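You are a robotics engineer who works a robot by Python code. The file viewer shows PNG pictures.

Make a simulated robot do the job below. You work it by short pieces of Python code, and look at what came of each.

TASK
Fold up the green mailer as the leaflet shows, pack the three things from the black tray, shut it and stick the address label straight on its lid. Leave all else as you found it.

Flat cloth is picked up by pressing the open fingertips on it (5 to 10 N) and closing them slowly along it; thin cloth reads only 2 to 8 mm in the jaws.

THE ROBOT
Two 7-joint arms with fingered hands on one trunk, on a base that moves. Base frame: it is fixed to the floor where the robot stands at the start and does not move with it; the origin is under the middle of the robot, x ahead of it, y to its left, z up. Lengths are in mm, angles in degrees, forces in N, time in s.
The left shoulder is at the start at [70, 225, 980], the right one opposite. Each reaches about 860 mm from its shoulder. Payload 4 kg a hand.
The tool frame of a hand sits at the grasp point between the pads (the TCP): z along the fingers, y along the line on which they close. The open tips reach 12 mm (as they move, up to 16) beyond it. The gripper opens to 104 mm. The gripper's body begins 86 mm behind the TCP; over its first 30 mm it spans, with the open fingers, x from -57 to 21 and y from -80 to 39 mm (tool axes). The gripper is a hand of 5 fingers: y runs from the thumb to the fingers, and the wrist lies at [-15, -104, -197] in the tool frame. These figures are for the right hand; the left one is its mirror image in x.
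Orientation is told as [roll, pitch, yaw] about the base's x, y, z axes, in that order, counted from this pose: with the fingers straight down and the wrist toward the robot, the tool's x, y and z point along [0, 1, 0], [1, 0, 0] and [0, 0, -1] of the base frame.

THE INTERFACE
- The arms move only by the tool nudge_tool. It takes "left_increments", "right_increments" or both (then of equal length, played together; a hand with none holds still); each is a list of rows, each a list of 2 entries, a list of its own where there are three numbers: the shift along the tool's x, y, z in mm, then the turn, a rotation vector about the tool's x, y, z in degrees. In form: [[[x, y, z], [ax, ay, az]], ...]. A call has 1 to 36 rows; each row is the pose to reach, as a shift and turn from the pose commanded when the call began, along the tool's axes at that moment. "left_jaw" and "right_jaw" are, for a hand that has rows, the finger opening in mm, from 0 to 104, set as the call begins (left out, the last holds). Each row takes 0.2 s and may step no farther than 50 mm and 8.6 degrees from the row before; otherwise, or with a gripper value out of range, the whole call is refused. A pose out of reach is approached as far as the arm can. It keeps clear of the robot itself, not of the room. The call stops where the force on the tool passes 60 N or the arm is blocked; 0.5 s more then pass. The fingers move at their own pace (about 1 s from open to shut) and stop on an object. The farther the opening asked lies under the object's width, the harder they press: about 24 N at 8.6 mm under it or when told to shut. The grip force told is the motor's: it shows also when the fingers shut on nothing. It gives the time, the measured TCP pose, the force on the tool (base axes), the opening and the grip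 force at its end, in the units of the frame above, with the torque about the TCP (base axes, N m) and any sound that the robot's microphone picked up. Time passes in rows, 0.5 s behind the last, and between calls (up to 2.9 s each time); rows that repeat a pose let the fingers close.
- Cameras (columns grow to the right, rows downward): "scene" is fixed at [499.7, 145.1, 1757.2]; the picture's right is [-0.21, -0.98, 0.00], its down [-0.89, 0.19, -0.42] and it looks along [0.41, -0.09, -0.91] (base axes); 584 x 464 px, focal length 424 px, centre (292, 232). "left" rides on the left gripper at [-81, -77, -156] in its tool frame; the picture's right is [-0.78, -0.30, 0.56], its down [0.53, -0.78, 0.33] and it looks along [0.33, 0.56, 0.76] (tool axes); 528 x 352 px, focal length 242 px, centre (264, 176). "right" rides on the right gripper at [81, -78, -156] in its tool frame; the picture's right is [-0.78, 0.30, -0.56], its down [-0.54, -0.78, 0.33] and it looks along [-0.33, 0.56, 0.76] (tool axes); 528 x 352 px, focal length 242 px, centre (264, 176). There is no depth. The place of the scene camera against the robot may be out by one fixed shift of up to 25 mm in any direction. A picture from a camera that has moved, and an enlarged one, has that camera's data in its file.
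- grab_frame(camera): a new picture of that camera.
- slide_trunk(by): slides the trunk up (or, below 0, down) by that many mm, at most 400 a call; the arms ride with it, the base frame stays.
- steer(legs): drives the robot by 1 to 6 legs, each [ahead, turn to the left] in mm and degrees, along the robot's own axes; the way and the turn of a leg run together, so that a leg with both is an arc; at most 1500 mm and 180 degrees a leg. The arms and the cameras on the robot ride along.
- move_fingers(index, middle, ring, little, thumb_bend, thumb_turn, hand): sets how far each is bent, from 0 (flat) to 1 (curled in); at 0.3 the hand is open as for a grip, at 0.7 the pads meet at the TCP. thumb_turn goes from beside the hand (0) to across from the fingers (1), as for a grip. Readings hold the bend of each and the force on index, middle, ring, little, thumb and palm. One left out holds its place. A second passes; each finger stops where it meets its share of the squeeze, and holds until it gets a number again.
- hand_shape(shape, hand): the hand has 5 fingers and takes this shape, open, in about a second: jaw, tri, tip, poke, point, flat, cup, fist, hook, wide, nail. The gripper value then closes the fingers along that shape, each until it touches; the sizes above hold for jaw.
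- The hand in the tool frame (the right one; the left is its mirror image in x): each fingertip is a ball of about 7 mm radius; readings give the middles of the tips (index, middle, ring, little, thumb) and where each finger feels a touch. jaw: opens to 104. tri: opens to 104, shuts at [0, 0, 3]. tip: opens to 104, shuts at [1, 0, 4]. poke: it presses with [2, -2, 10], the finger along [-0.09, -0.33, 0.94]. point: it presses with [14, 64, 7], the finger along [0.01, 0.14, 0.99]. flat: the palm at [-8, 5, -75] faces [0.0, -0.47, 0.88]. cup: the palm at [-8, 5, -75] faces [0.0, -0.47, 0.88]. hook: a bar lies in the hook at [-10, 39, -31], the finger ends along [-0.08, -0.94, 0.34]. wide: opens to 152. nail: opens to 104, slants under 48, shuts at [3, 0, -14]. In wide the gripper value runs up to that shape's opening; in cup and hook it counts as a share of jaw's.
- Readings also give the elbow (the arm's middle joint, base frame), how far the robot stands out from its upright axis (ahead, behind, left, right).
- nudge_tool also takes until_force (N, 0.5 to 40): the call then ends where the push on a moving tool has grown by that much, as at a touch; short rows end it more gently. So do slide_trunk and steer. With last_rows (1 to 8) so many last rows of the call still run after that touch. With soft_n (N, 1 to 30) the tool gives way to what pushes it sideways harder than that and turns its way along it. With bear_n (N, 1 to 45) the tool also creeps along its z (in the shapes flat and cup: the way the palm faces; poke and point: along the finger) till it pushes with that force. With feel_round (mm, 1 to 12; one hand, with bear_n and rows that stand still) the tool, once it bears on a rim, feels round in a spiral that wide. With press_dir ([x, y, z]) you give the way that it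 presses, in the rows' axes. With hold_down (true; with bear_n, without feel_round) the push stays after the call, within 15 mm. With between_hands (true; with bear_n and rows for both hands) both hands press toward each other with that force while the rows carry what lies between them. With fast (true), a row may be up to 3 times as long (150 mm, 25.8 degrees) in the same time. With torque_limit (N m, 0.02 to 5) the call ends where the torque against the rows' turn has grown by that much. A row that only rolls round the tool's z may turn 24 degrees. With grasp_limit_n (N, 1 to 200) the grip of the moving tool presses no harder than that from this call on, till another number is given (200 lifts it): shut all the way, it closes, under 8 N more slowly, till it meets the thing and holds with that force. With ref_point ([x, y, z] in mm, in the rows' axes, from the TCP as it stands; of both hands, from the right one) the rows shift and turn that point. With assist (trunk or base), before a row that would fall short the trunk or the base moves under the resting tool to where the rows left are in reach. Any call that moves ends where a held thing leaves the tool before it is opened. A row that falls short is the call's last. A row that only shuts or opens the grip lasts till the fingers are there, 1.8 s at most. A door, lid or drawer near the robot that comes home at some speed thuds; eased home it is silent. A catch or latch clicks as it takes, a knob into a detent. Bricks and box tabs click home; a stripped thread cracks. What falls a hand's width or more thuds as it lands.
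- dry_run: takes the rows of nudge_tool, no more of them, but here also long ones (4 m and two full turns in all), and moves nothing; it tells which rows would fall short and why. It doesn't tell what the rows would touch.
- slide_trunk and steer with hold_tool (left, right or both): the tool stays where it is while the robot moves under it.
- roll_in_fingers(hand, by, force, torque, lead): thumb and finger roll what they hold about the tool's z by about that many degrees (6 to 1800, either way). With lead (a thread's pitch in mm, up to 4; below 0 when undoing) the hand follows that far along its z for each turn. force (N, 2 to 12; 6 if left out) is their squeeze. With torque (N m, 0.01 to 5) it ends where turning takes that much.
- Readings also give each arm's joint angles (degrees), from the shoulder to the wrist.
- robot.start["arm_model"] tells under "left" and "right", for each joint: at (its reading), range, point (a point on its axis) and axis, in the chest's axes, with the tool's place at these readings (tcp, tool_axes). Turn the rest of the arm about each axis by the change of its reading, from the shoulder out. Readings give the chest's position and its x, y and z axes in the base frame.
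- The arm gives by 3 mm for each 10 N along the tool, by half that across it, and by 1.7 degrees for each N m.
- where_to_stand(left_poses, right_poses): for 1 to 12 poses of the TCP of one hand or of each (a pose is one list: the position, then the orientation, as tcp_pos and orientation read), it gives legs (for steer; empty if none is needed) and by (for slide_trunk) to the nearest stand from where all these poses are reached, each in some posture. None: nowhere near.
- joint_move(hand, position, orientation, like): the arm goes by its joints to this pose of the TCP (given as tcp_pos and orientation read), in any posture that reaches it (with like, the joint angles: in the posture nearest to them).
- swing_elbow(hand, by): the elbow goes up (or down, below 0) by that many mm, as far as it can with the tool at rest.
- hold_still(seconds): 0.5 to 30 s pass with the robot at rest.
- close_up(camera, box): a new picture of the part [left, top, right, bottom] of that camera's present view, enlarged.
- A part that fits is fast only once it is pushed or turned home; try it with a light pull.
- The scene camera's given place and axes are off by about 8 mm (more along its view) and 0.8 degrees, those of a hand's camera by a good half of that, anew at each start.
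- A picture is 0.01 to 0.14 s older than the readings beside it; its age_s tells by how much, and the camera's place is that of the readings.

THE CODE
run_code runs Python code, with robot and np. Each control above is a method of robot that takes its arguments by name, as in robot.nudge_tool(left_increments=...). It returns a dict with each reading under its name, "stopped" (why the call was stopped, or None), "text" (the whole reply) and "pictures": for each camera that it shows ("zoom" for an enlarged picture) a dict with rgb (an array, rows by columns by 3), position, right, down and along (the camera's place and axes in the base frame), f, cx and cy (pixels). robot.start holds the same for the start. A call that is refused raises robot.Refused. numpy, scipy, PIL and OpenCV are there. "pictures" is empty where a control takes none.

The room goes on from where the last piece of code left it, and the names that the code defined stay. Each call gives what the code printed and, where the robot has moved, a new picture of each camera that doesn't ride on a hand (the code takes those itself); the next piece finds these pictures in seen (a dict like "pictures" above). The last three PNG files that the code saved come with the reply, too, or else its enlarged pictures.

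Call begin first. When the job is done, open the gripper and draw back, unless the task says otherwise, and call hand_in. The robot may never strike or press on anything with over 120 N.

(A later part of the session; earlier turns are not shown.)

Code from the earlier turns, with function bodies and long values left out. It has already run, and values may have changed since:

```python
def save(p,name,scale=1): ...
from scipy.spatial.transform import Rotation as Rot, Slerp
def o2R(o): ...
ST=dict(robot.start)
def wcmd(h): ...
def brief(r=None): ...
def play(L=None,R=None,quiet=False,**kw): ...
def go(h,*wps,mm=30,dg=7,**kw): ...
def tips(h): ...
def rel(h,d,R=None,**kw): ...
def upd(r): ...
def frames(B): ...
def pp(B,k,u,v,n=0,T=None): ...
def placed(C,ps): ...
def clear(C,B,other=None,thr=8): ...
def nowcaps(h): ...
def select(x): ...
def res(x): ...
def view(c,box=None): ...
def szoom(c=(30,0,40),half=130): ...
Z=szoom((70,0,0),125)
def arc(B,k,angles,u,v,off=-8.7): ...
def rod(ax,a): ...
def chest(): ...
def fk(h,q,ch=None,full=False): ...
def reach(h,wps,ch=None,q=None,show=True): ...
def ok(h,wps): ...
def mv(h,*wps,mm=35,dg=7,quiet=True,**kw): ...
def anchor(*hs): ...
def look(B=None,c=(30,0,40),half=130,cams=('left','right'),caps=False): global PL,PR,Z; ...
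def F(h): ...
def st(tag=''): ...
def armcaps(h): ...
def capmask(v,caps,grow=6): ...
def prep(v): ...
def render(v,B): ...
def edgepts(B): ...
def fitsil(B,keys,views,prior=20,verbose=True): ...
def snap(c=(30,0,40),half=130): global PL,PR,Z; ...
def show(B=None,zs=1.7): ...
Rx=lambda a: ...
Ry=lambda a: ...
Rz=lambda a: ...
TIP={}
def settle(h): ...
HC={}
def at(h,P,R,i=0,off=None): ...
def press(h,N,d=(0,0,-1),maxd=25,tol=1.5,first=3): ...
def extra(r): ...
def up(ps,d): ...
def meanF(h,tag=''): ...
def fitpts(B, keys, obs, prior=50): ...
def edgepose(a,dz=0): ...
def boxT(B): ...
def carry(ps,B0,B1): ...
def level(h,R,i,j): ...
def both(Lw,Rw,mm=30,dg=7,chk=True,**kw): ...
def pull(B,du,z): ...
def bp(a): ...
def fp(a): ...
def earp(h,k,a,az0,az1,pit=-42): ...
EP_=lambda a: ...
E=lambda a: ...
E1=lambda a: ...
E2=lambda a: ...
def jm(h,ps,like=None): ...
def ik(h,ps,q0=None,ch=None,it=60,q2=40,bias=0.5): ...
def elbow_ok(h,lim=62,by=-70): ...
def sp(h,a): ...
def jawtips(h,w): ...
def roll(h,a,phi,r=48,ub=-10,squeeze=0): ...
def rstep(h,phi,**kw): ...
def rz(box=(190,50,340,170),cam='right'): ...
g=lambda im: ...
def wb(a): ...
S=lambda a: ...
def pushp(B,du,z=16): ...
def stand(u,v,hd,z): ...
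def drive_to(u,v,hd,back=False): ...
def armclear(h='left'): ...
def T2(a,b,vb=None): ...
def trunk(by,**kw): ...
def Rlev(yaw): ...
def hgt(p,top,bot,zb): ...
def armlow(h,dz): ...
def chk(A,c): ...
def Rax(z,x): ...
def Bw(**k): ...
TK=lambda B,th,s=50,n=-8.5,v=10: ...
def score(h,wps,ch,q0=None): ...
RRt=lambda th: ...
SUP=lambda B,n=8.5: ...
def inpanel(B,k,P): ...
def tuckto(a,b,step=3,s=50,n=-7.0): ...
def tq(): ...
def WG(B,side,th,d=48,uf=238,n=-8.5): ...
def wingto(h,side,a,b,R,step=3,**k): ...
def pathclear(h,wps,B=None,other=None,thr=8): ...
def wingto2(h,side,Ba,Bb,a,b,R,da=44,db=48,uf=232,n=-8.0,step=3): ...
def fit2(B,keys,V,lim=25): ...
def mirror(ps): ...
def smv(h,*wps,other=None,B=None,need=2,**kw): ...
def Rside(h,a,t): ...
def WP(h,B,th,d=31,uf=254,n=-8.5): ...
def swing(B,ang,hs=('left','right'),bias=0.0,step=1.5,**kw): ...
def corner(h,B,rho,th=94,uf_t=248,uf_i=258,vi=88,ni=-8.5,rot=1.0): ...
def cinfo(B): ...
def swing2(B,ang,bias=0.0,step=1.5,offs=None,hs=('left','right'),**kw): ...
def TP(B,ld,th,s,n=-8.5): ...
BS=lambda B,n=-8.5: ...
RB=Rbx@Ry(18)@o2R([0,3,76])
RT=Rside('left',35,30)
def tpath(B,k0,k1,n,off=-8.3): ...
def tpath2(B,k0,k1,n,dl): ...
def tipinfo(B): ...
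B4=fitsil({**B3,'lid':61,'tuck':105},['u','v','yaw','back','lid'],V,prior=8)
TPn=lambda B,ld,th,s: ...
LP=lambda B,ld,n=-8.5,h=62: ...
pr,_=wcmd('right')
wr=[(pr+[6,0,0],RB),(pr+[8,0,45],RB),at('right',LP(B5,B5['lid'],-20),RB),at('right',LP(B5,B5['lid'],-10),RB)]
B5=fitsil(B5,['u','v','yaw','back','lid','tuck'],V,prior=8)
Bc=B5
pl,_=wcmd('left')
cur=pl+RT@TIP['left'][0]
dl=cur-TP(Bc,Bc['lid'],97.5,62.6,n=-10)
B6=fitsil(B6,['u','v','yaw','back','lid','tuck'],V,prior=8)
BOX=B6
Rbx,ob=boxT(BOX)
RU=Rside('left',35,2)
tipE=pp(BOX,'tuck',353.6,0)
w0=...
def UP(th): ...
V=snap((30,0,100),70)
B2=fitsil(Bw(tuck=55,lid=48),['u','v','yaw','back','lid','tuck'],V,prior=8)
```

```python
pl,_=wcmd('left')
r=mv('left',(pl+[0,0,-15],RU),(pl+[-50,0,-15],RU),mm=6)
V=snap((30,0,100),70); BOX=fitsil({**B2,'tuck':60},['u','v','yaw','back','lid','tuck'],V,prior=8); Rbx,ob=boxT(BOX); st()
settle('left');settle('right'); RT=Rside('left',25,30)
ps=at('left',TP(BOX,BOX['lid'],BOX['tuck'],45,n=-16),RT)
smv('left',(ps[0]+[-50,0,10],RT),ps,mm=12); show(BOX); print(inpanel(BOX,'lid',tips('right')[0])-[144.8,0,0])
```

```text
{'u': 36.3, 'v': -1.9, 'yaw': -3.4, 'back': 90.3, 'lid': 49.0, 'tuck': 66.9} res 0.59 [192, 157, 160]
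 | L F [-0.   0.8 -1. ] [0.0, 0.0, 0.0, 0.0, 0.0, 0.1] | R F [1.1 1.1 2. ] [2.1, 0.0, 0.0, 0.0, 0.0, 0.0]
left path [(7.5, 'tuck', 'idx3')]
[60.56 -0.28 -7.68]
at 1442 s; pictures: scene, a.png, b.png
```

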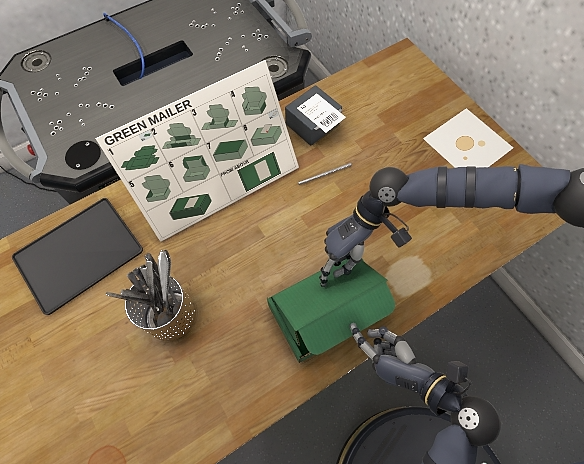

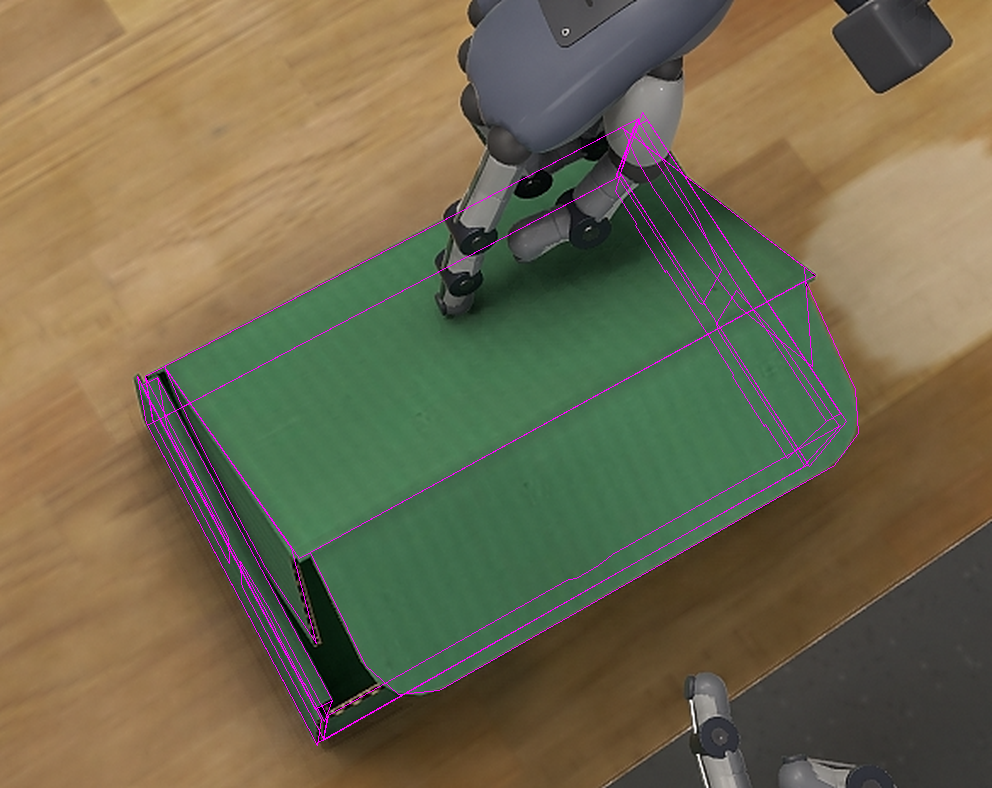

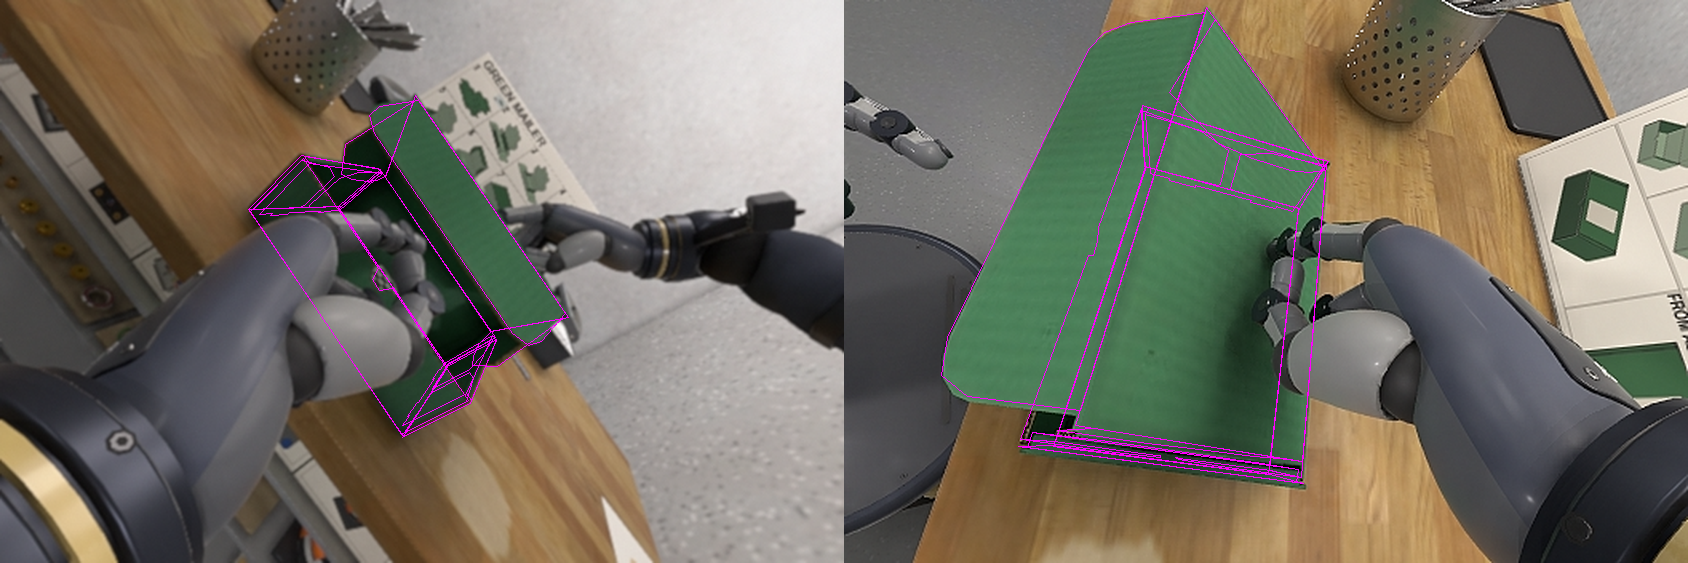

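```python
Bs=dict(BOX); hp=pp(Bs,'lid',144.8,0); ax=-frames(Bs)['lid'][:3,1]
pR0,RR0=wcmd('right'); tR0=pR0+RR0@TIP['right'][0]
def Rlid(ld,extra_=0.0):
    t=hp+Rot.from_rotvec(ax*np.radians(ld-Bs['lid']+extra_)).apply(tR0-hp); return (pR0+t-tR0,RR0)
def Ltk(ld,th,s,n,dl=0): return at('left',TP(Bs,ld,th,s,n=n)+dl,RT)
def seg(k0,k1,n,dl=0):
    K=[np.array(k0)+(np.array(k1)-np.array(k0))*f for f in np.linspace(0,1,n+1)[1:]]
    return [Ltk(*k[:4],dl) for k in K],[Rlid(k[0],k[4]) for k in K]
k0=(Bs['lid'],Bs['tuck'],45,-9.5,0);k1=(57,82,45,-9,0.7);k2=(59.5,101,42,-9,0.7)
r=go('left',Ltk(*k0[:4]),mm=3,quiet=True)
L1,R1=seg(k0,k1,8);L2,R2_=seg(k1,k2,7)
r=play(L=L1+L2,R=R1+R2_,quiet=True); st('k2')
V=snap((30,0,100),70); B2=fitsil({**Bs,'lid':59,'tuck':100},['u','v','yaw','back','lid','tuck'],V,prior=8); show(B2); tipinfo(B2); save(Z,'c.png',1.5)
print(inpanel(B2,'tuck',tips('left')[0])-[288.6,0,0],inpanel(B2,'lid',tips('right')[0])-[144.8,0,0])
```

```text
k2 | L F [-1.7  1.4  0.9] [2.5, 0.0, 0.0, 0.0, 0.0, 0.0] | R F [0.2 0.  2.2] [1.6, 0.0, 0.1, 0.0, 0.0, 0.1]
{'u': 36.0, 'v': -2.0, 'yaw': -3.4, 'back': 90.2, 'lid': 59.7, 'tuck': 98.7} res 0.49 [230, 217, 148]
tuck tip outer (box) [-75.9   0.   84.5] front inner top [-73.5  -0.   72.4]
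[41.28  1.78 -9.26] [60.56 -0.77 -7.27]
at 1446 s; pictures: scene, a.png, b.png, c.png
```

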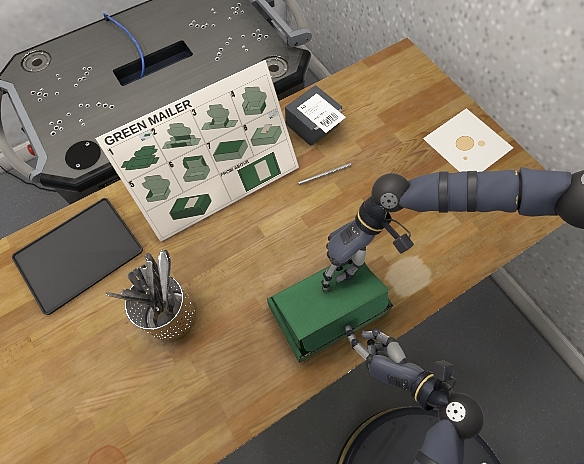

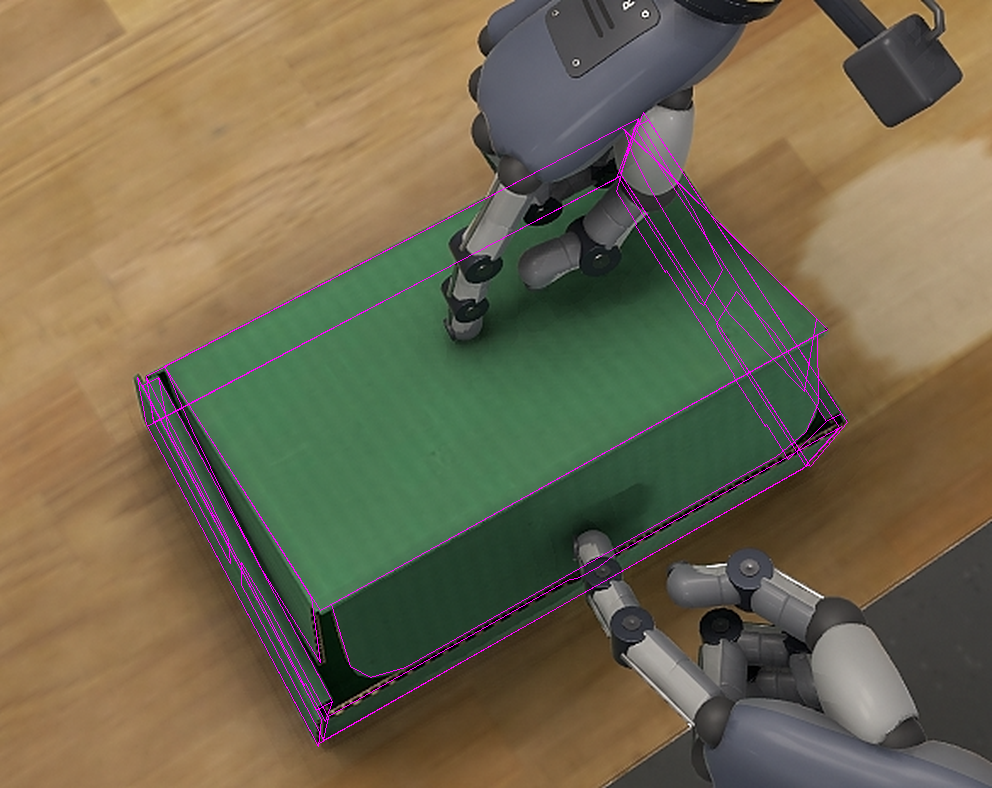

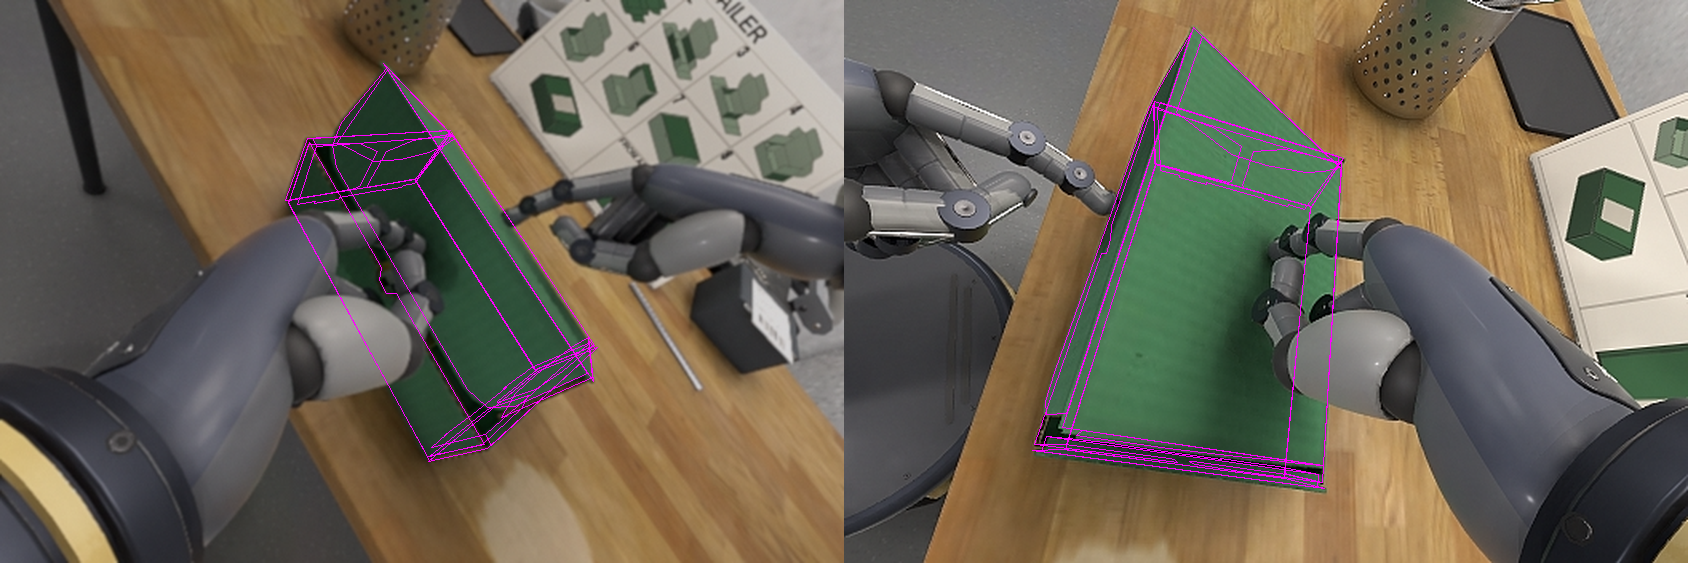

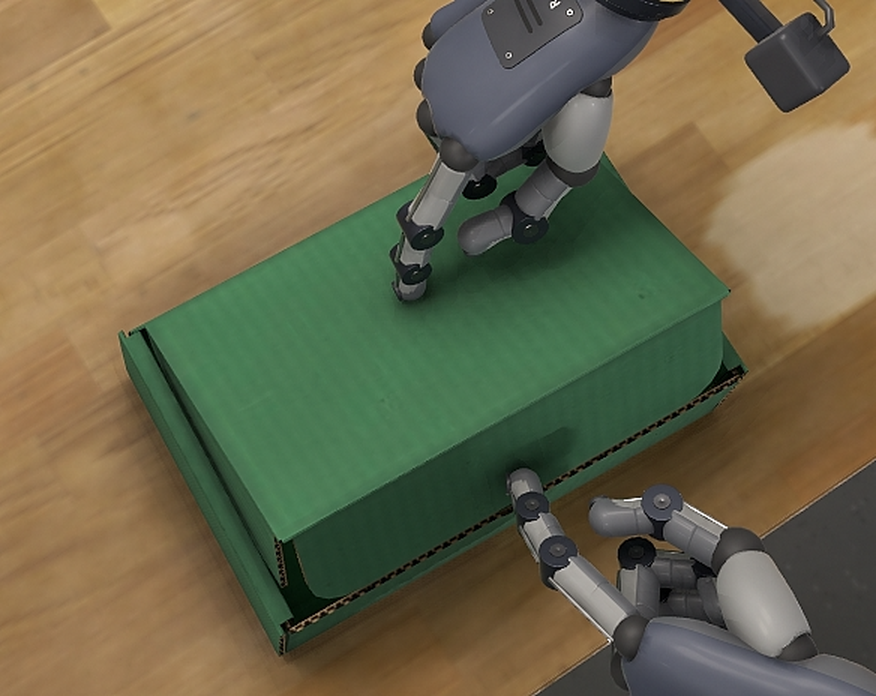

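```python
k3=(61,105.5,42,-9,0.7);k4=(67.5,105,41,-9,0.9)
L1,R1=seg(k2,k3,3);L2,R2_=seg(k3,k4,5)
r=play(L=L1+L2,R=R1+R2_,quiet=True); st('k4')
V=snap((30,0,100),70); B3=fitsil({**B2,'lid':67,'tuck':102},['u','v','yaw','back','lid'],V,prior=8); show(B3); tipinfo(B3); save(Z,'c.png',1.7)
print(inpanel(B3,'tuck',tips('left')[0])-[288.6,0,0],inpanel(B3,'lid',tips('right')[0])-[144.8,0,0])
```

```text
k4 | L F [-3.4  0.2  1.3] [2.9, 0.0, 0.1, 0.0, 0.0, 0.1] | R F [ 0.4 -1.3  1.6] [1.7, 0.1, 0.1, 0.0, 0.1, 0.0]
{'u': 36.9, 'v': -2.1, 'yaw': -3.4, 'back': 90.5, 'lid': 67.2} res 0.7 [226, 213, 162]
tuck tip outer (box) [-72.9  -0.   63.3] front inner top [-73.5  -0.   72.4]
[40.15  0.99 -9.06] [62.02 -0.97 -7.11]
at 1448 s; pictures: scene, a.png, b.png, c.png
```

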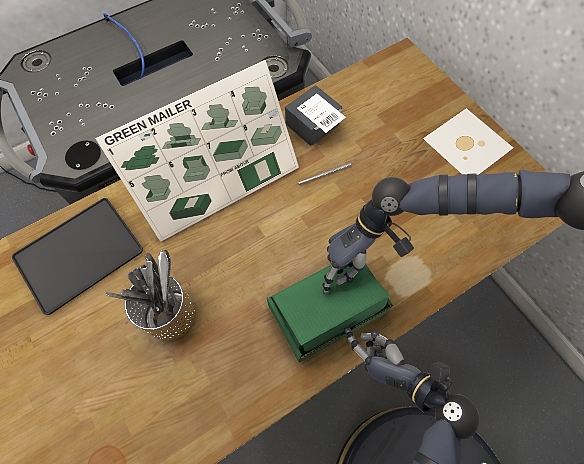

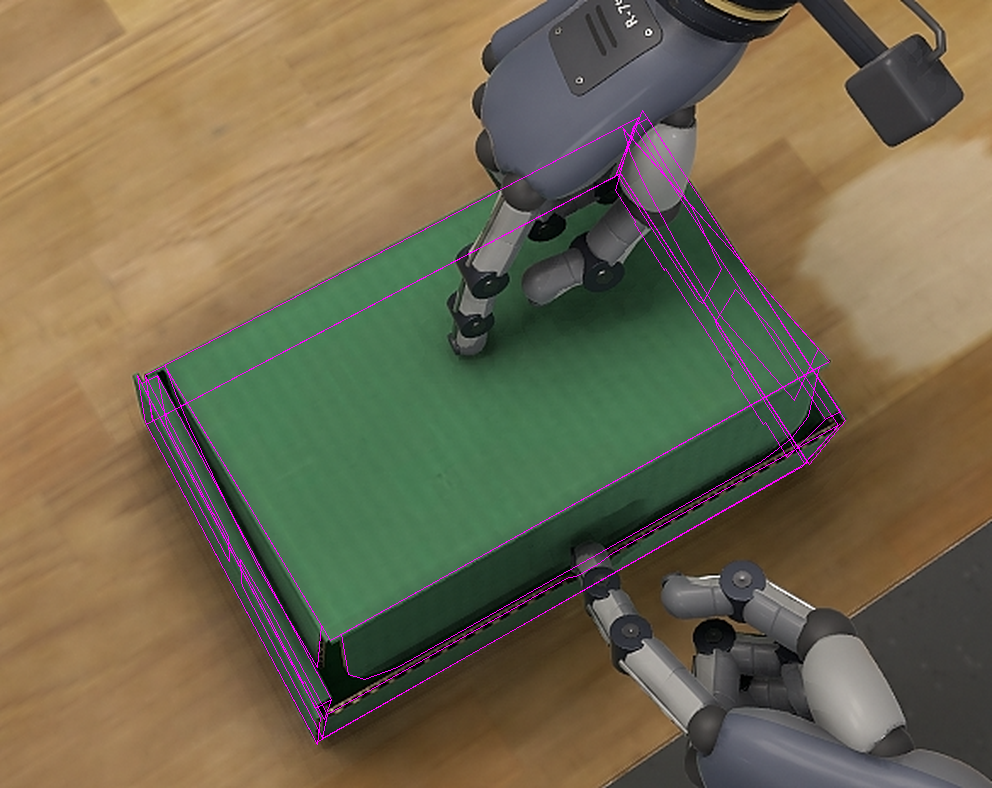

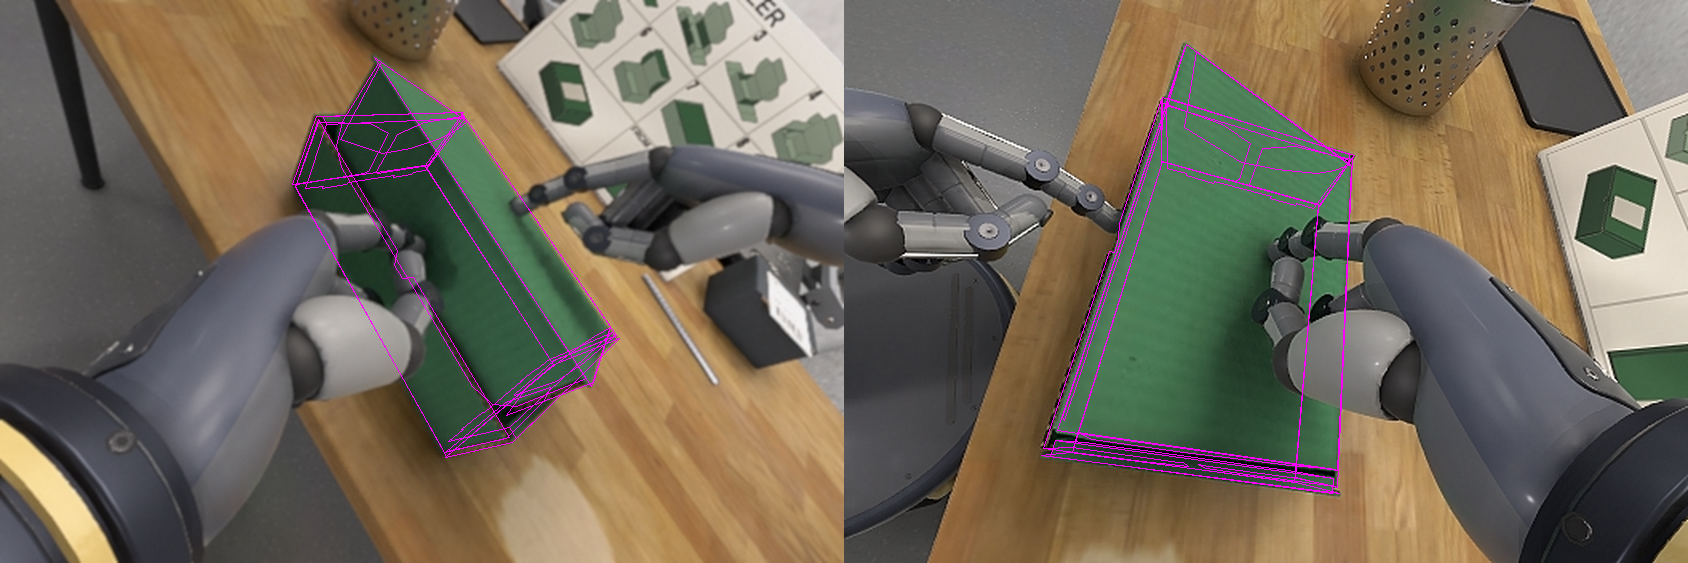

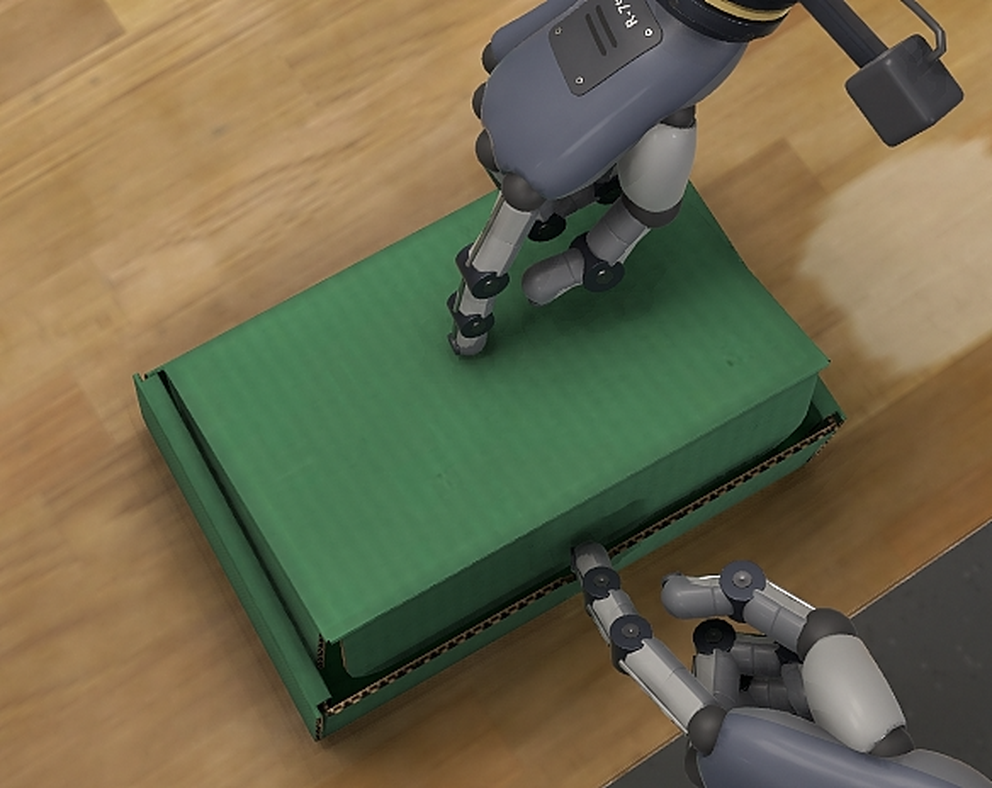

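```python
pl,_=wcmd('left')
Ls=[(pl+Rbx@[-d,0,d*0.4],RT) for d in np.linspace(0,60,13)[1:]]
Rs=[Rlid(ld,0.9) for ld in np.r_[68.5,69.5,np.linspace(69.5,86,11)[1:]]]
r=play(L=Ls,R=Rs,quiet=True); meanF('right','86')
for ld in(88,89.5,91):
    r=play(R=[Rlid(ld,0.9)]*4,quiet=True); st(ld); print(tips('right')[0])
    if F('right')[2]>8: break
V=snap((30,0,70),70); B4=fitsil({**B3,'lid':89,'tuck':89},['u','v','yaw','back','front'],V,prior=8); show(B4); save(Z,'c.png',1.7)
```

```text
86 | L F [-0.2 -0.2  0.3] [0.0, 0.0, 0.0, 0.0, 0.0, 0.0] | R F [ 2.2 -1.   3.9] [4.2, 0.0, 0.1, 0.0, 0.0, 0.0]
88 | L F [-0.   0.4  0.2] [0.0, 0.0, 0.0, 0.0, 0.1, 0.0] | R F [ 2.1 -0.5  3.6] [4.0, 0.0, 0.1, 0.1, 0.1, 0.0]
[49.81 -2.3  83.81]
89.5 | L F [-0.1  0.4  0.3] [0.1, 0.1, 0.0, 0.0, 0.1, 0.0] | R F [1.4 0.1 3.8] [3.8, 0.0, 0.0, 0.0, 0.0, 0.0]
[48.61 -3.53 82.12]
91 | L F [ 0.   0.2 -0.1] [0.0, 0.1, 0.0, 0.0, 0.1, 0.1] | R F [0.9 0.2 3.8] [3.9, 0.0, 0.0, 0.0, 0.0, 0.0]
[49.9  -2.01 82.22]
{'u': 36.8, 'v': -2.0, 'yaw': -3.3, 'back': 90.2, 'front': 90.1} res 0.47 [232, 205, 159]
at 1455 s; pictures: scene, a.png, b.png, c.png
```

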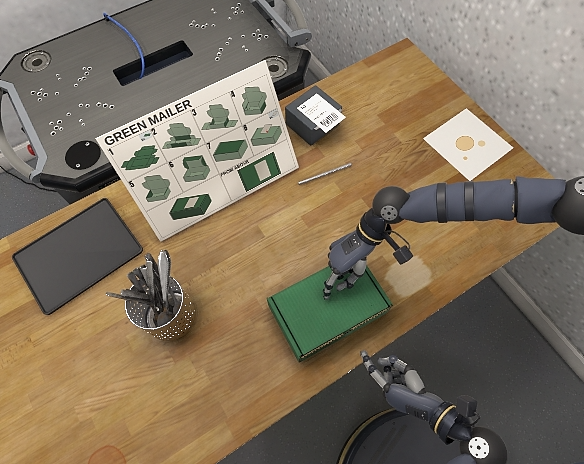

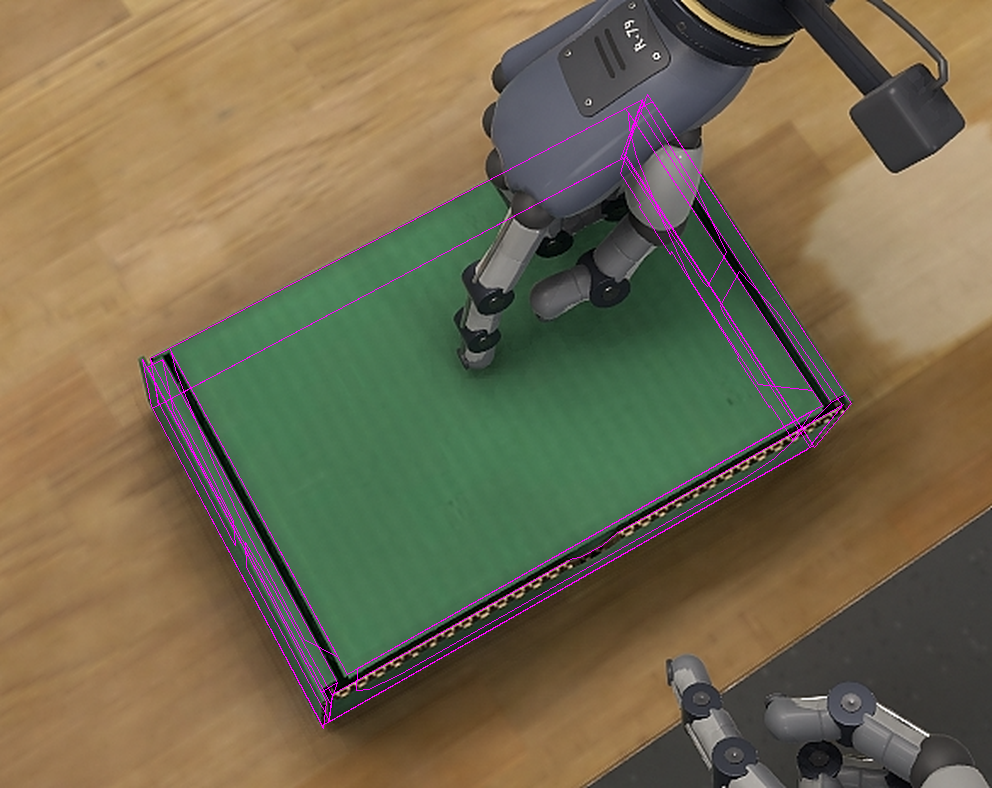

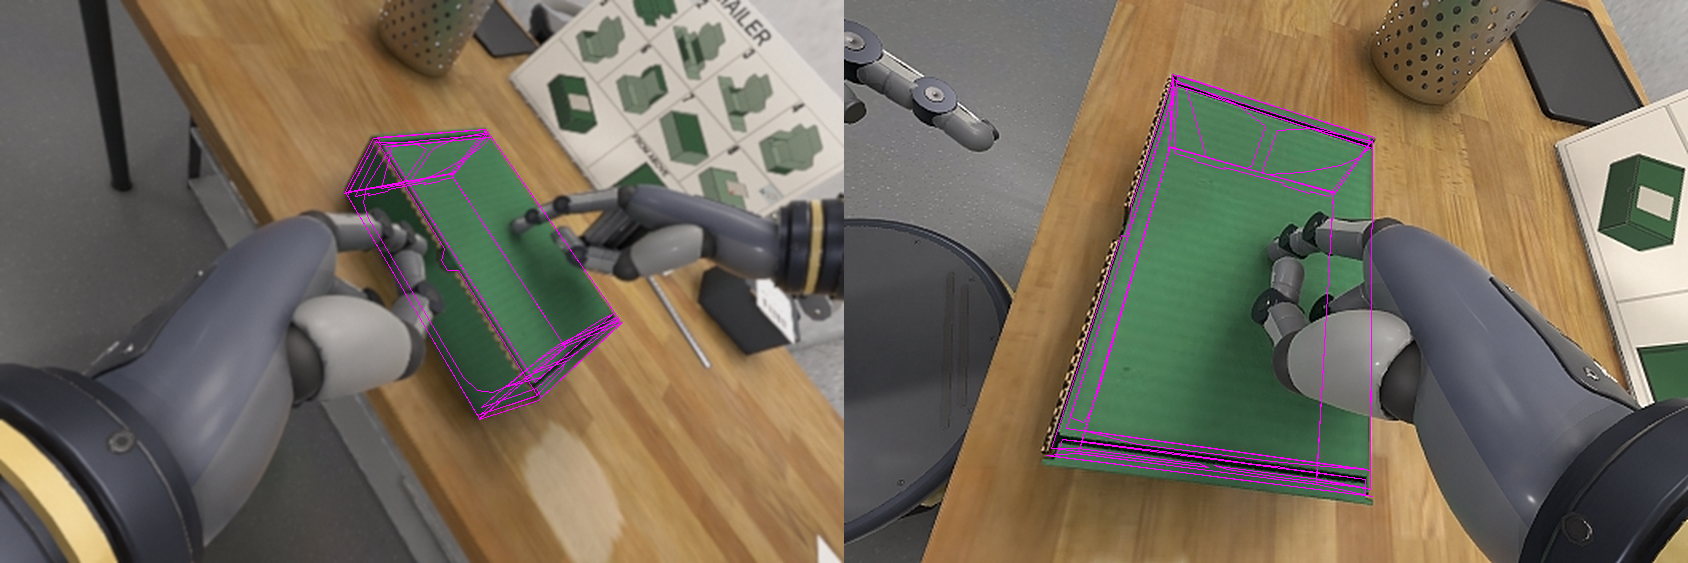

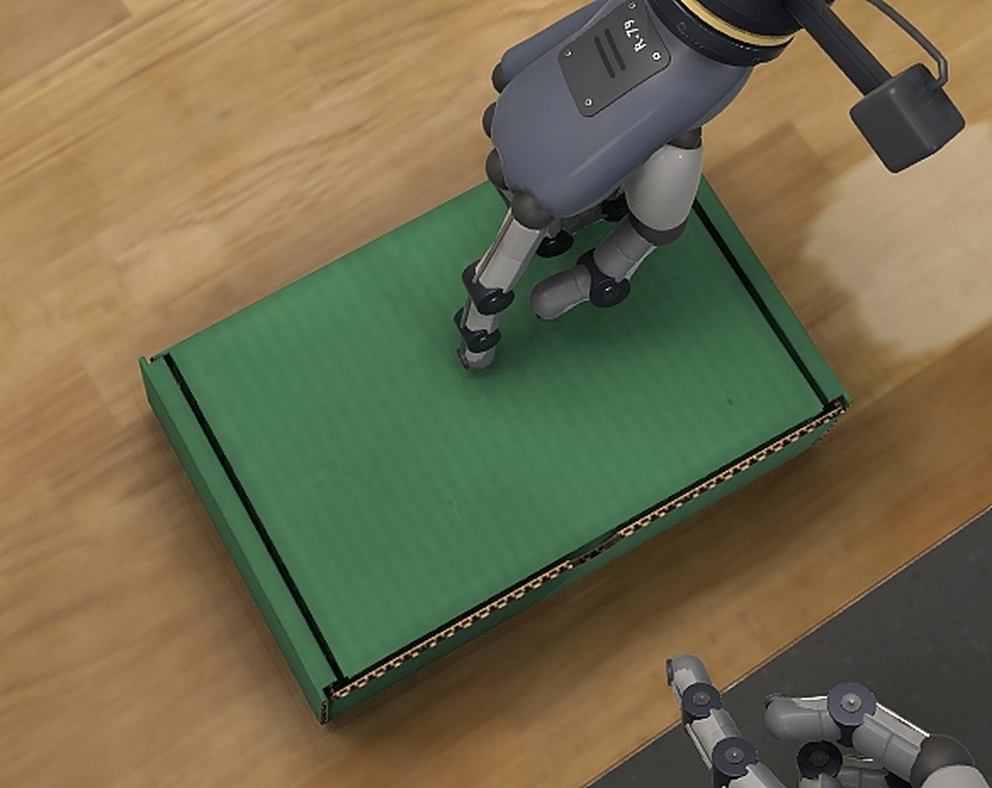

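```python
for k in range(7):
    r=rel('right',[0,0,-1],mm=0.5,quiet=True); meanF('right',k); print(tips('right')[0])
    if F('right')[2]>7.5: break
upd(robot.hold_still(seconds=8)); st('held'); Zp=szoom((30,0,70),62)
for k in range(6):
    r=rel('right',[0,0,1.2],mm=0.6,quiet=True); meanF('right',k); print(tips('right')[0])
r=rel('right',[0,0,40],mm=8,quiet=True)
upd(robot.hold_still(seconds=3))
Zq=szoom((30,0,70),62); save(Zp,'a.png',1.6); save(Zq,'b.png',1.6); save(view('left',[150,40,430,290]),'c.png',2)
```

```text
0 | L F [0.  0.2 0.1] [0.1, 0.0, 0.1, 0.0, 0.0, 0.0] | R F [1.  0.5 4. ] [4.0, 0.1, 0.0, 0.1, 0.0, 0.0]
[48.74 -2.44 79.94]
1 | L F [ 0.   0.1 -0. ] [0.0, 0.0, 0.0, 0.0, 0.0, 0.0] | R F [1.4 0.2 3.6] [3.7, 0.0, 0.0, 0.0, 0.0, 0.1]
[50.16 -2.64 79.04]
2 | L F [ 0.2 -0.2 -0.1] [0.0, 0.0, 0.0, 0.1, 0.0, 0.0] | R F [ 1.1 -0.9  4.6] [4.6, 0.0, 0.0, 0.0, 0.1, 0.0]
[49.62 -2.04 79.7 ]
3 | L F [-0.1  0.2 -0.4] [0.0, 0.0, 0.0, 0.0, 0.0, 0.1] | R F [ 0.5 -1.4  6.7] [6.4, 0.1, 0.1, 0.0, 0.1, 0.0]
[48.95 -1.72 78.72]
4 | L F [ 0.3 -0.   0. ] [0.0, 0.1, 0.0, 0.0, 0.1, 0.0] | R F [-0.2 -1.4  7.2] [7.1, 0.0, 0.1, 0.0, 0.1, 0.1]
[48.51 -2.5  78.57]
5 | L F [-0.1 -0.  -0.1] [0.1, 0.0, 0.1, 0.0, 0.0, 0.1] | R F [ 0.5 -1.5  8.2] [8.2, 0.0, 0.1, 0.1, 0.0, 0.1]
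[48.67 -2.35 76.86]
held | L F [-0. -0.  0.] [0.0, 0.0, 0.0, 0.0, 0.0, 0.0] | R F [ 0.6 -0.7  7.8] [7.0, 0.0, 0.1, 0.0, 0.0, 0.1]
0 | L F [-0.2  0.4 -0.2] [0.0, 0.0, 0.0, 0.0, 0.0, 0.0] | R F [ 0.4 -0.3  7.2] [7.1, 0.1, 0.0, 0.0, 0.1, 0.0]
[48.88 -1.79 78.32]
1 | L F [-0.   0.2  0.2] [0.0, 0.0, 0.0, 0.0, 0.1, 0.1] | R F [ 0.4 -0.2  4.9] [4.3, 0.1, 0.0, 0.0, 0.0, 0.1]
[48.68 -1.45 79.47]
2 | L F [ 0.2 -0.1 -0.1] [0.1, 0.0, 0.0, 0.0, 0.0, 0.0] | R F [0.4 0.3 4. ] [3.1, 0.0, 0.0, 0.0, 0.1, 0.1]
[49.08 -2.52 79.64]
3 | L F [-0.3  0.3 -0.4] [0.0, 0.0, 0.1, 0.0, 0.1, 0.1] | R F [0.6 0.5 2.5] [2.9, 0.1, 0.1, 0.1, 0.1, 0.0]
[49.01 -2.26 80.27]
4 | L F [ 0.2 -0.3 -0.2] [0.1, 0.0, 0.0, 0.0, 0.1, 0.0] | R F [0.6 0.3 1.6] [1.3, 0.0, 0.0, 0.1, 0.0, 0.0]
[48.04 -3.69 78.27]
5 | L F [ 0.1 -0.  -0.1] [0.0, 0.0, 0.1, 0.0, 0.0, 0.0] | R F [0.1 0.4 1. ] [1.0, 0.0, 0.0, 0.0, 0.0, 0.1]
[48.35 -3.75 77.96]
at 1485 s; pictures: scene, a.png, b.png, c.png
```

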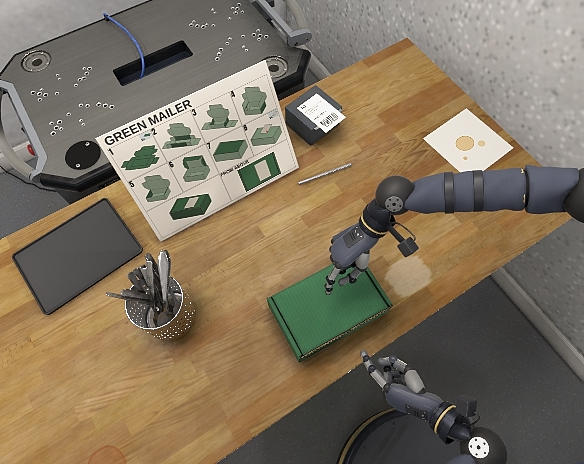

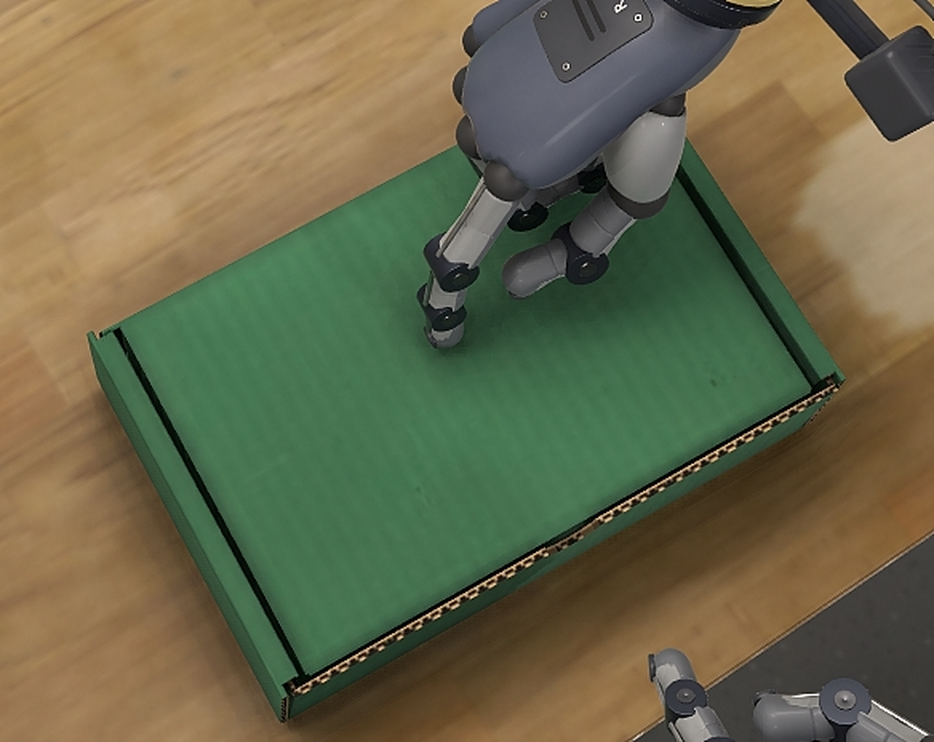

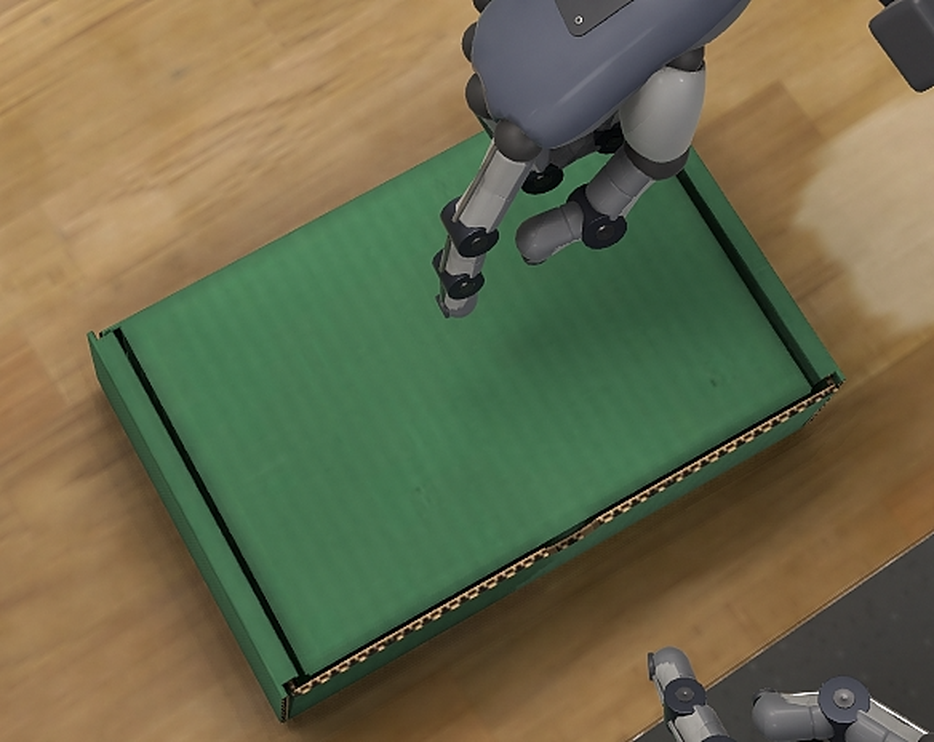

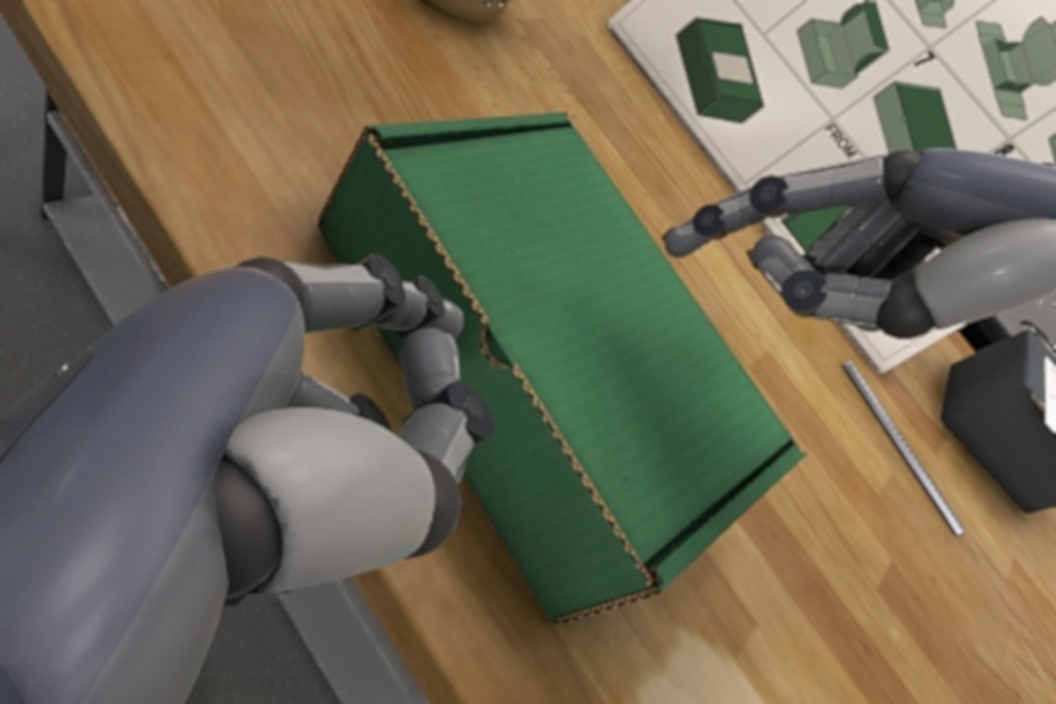

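```python
BOX={**B4,'lid':92,'tuck':89,'wingL':89,'wingR':89}; Rbx,ob=boxT(BOX)
D0=szoom((520,-300,60),34); save(D0,'a.png',1.7)
pl,_=wcmd('left'); smv('left',(pl+[-40,160,80],Rside('left',50,30)),mm=25)
ps=(np.array([300,-300,190.]),o2R([0,-25,10]))
print(score('right',[ps],chest(),ST['right_joint angles']))
pr,Rr_=wcmd('right')
smv('right',(pr+[0,-30,80],Rr_),ps,mm=30); brief()
D1=view('right'); save(D1,'b.png',2)
```

```text
left path []
[(0, 45, 3, 62)]
right path []
L p=[-169.7  113.8  194.1] o=[-69.8  22.6  41. ] F=[-0.3  0.6  0.3] ff=[0.0, 0.0, 0.1, 0.0, 0.0, 0.0] w=0.1 q=[ 30  53 -81 137 163  52 -16]
R p=[ 299.4 -301.8  189.6] o=[ -0.3 -24.9  10. ] F=[ 0.  -0.2 -0.5] ff=[0.0, 0.0, 0.0, 0.0, 0.0, 0.0] w=95.9 q=[  98   56 -141   68  -24  -12  144]
at 1491 s; pictures: scene, a.png, b.png
```

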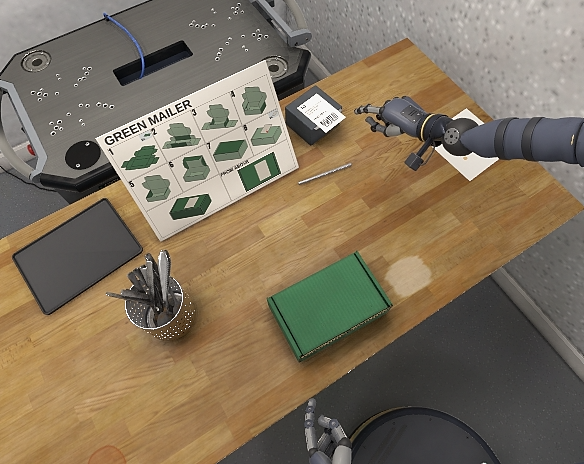

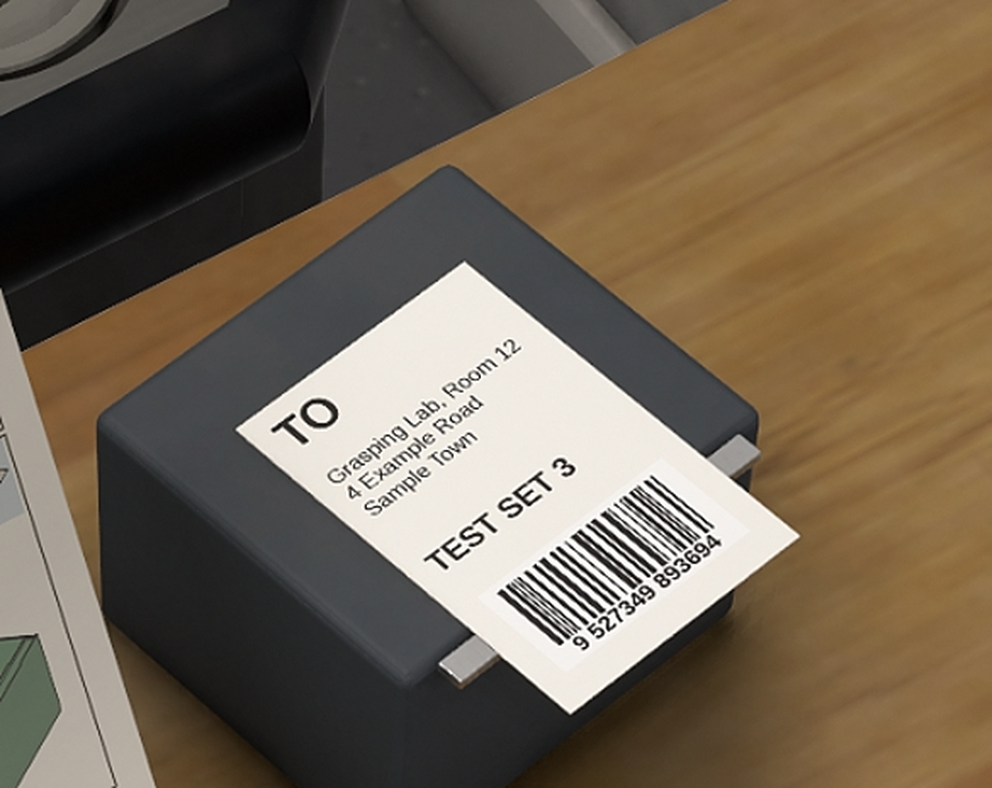

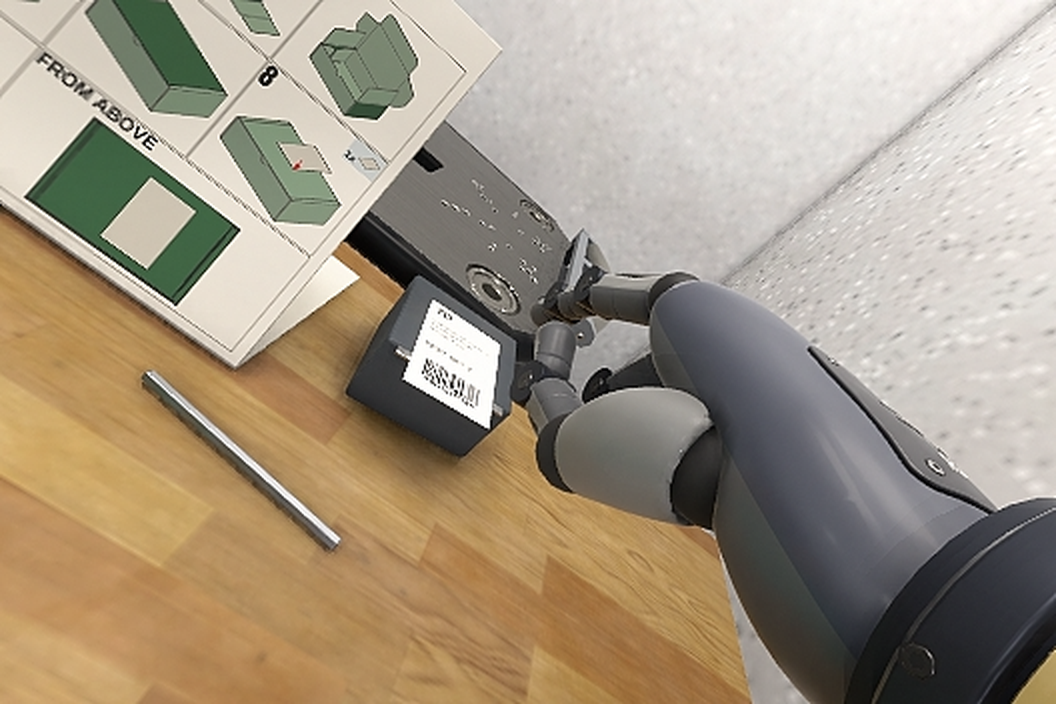

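```python
D2=view('right',[160,125,280,240]); save(D2,'a.png',2.4); print(D2['rgb'].shape)
D3=view('right',[5,50,130,160]); save(D3,'b.png',2.4); print(D3['rgb'].shape)
D4=view('scene',[232,155,288,200]); save(D4,'c.png',1.7); print(D4['rgb'].shape)
```

```text
(352, 528, 3)
(352, 528, 3)
(464, 584, 3)
at 1491 s; pictures: a.png, b.png, c.png
```

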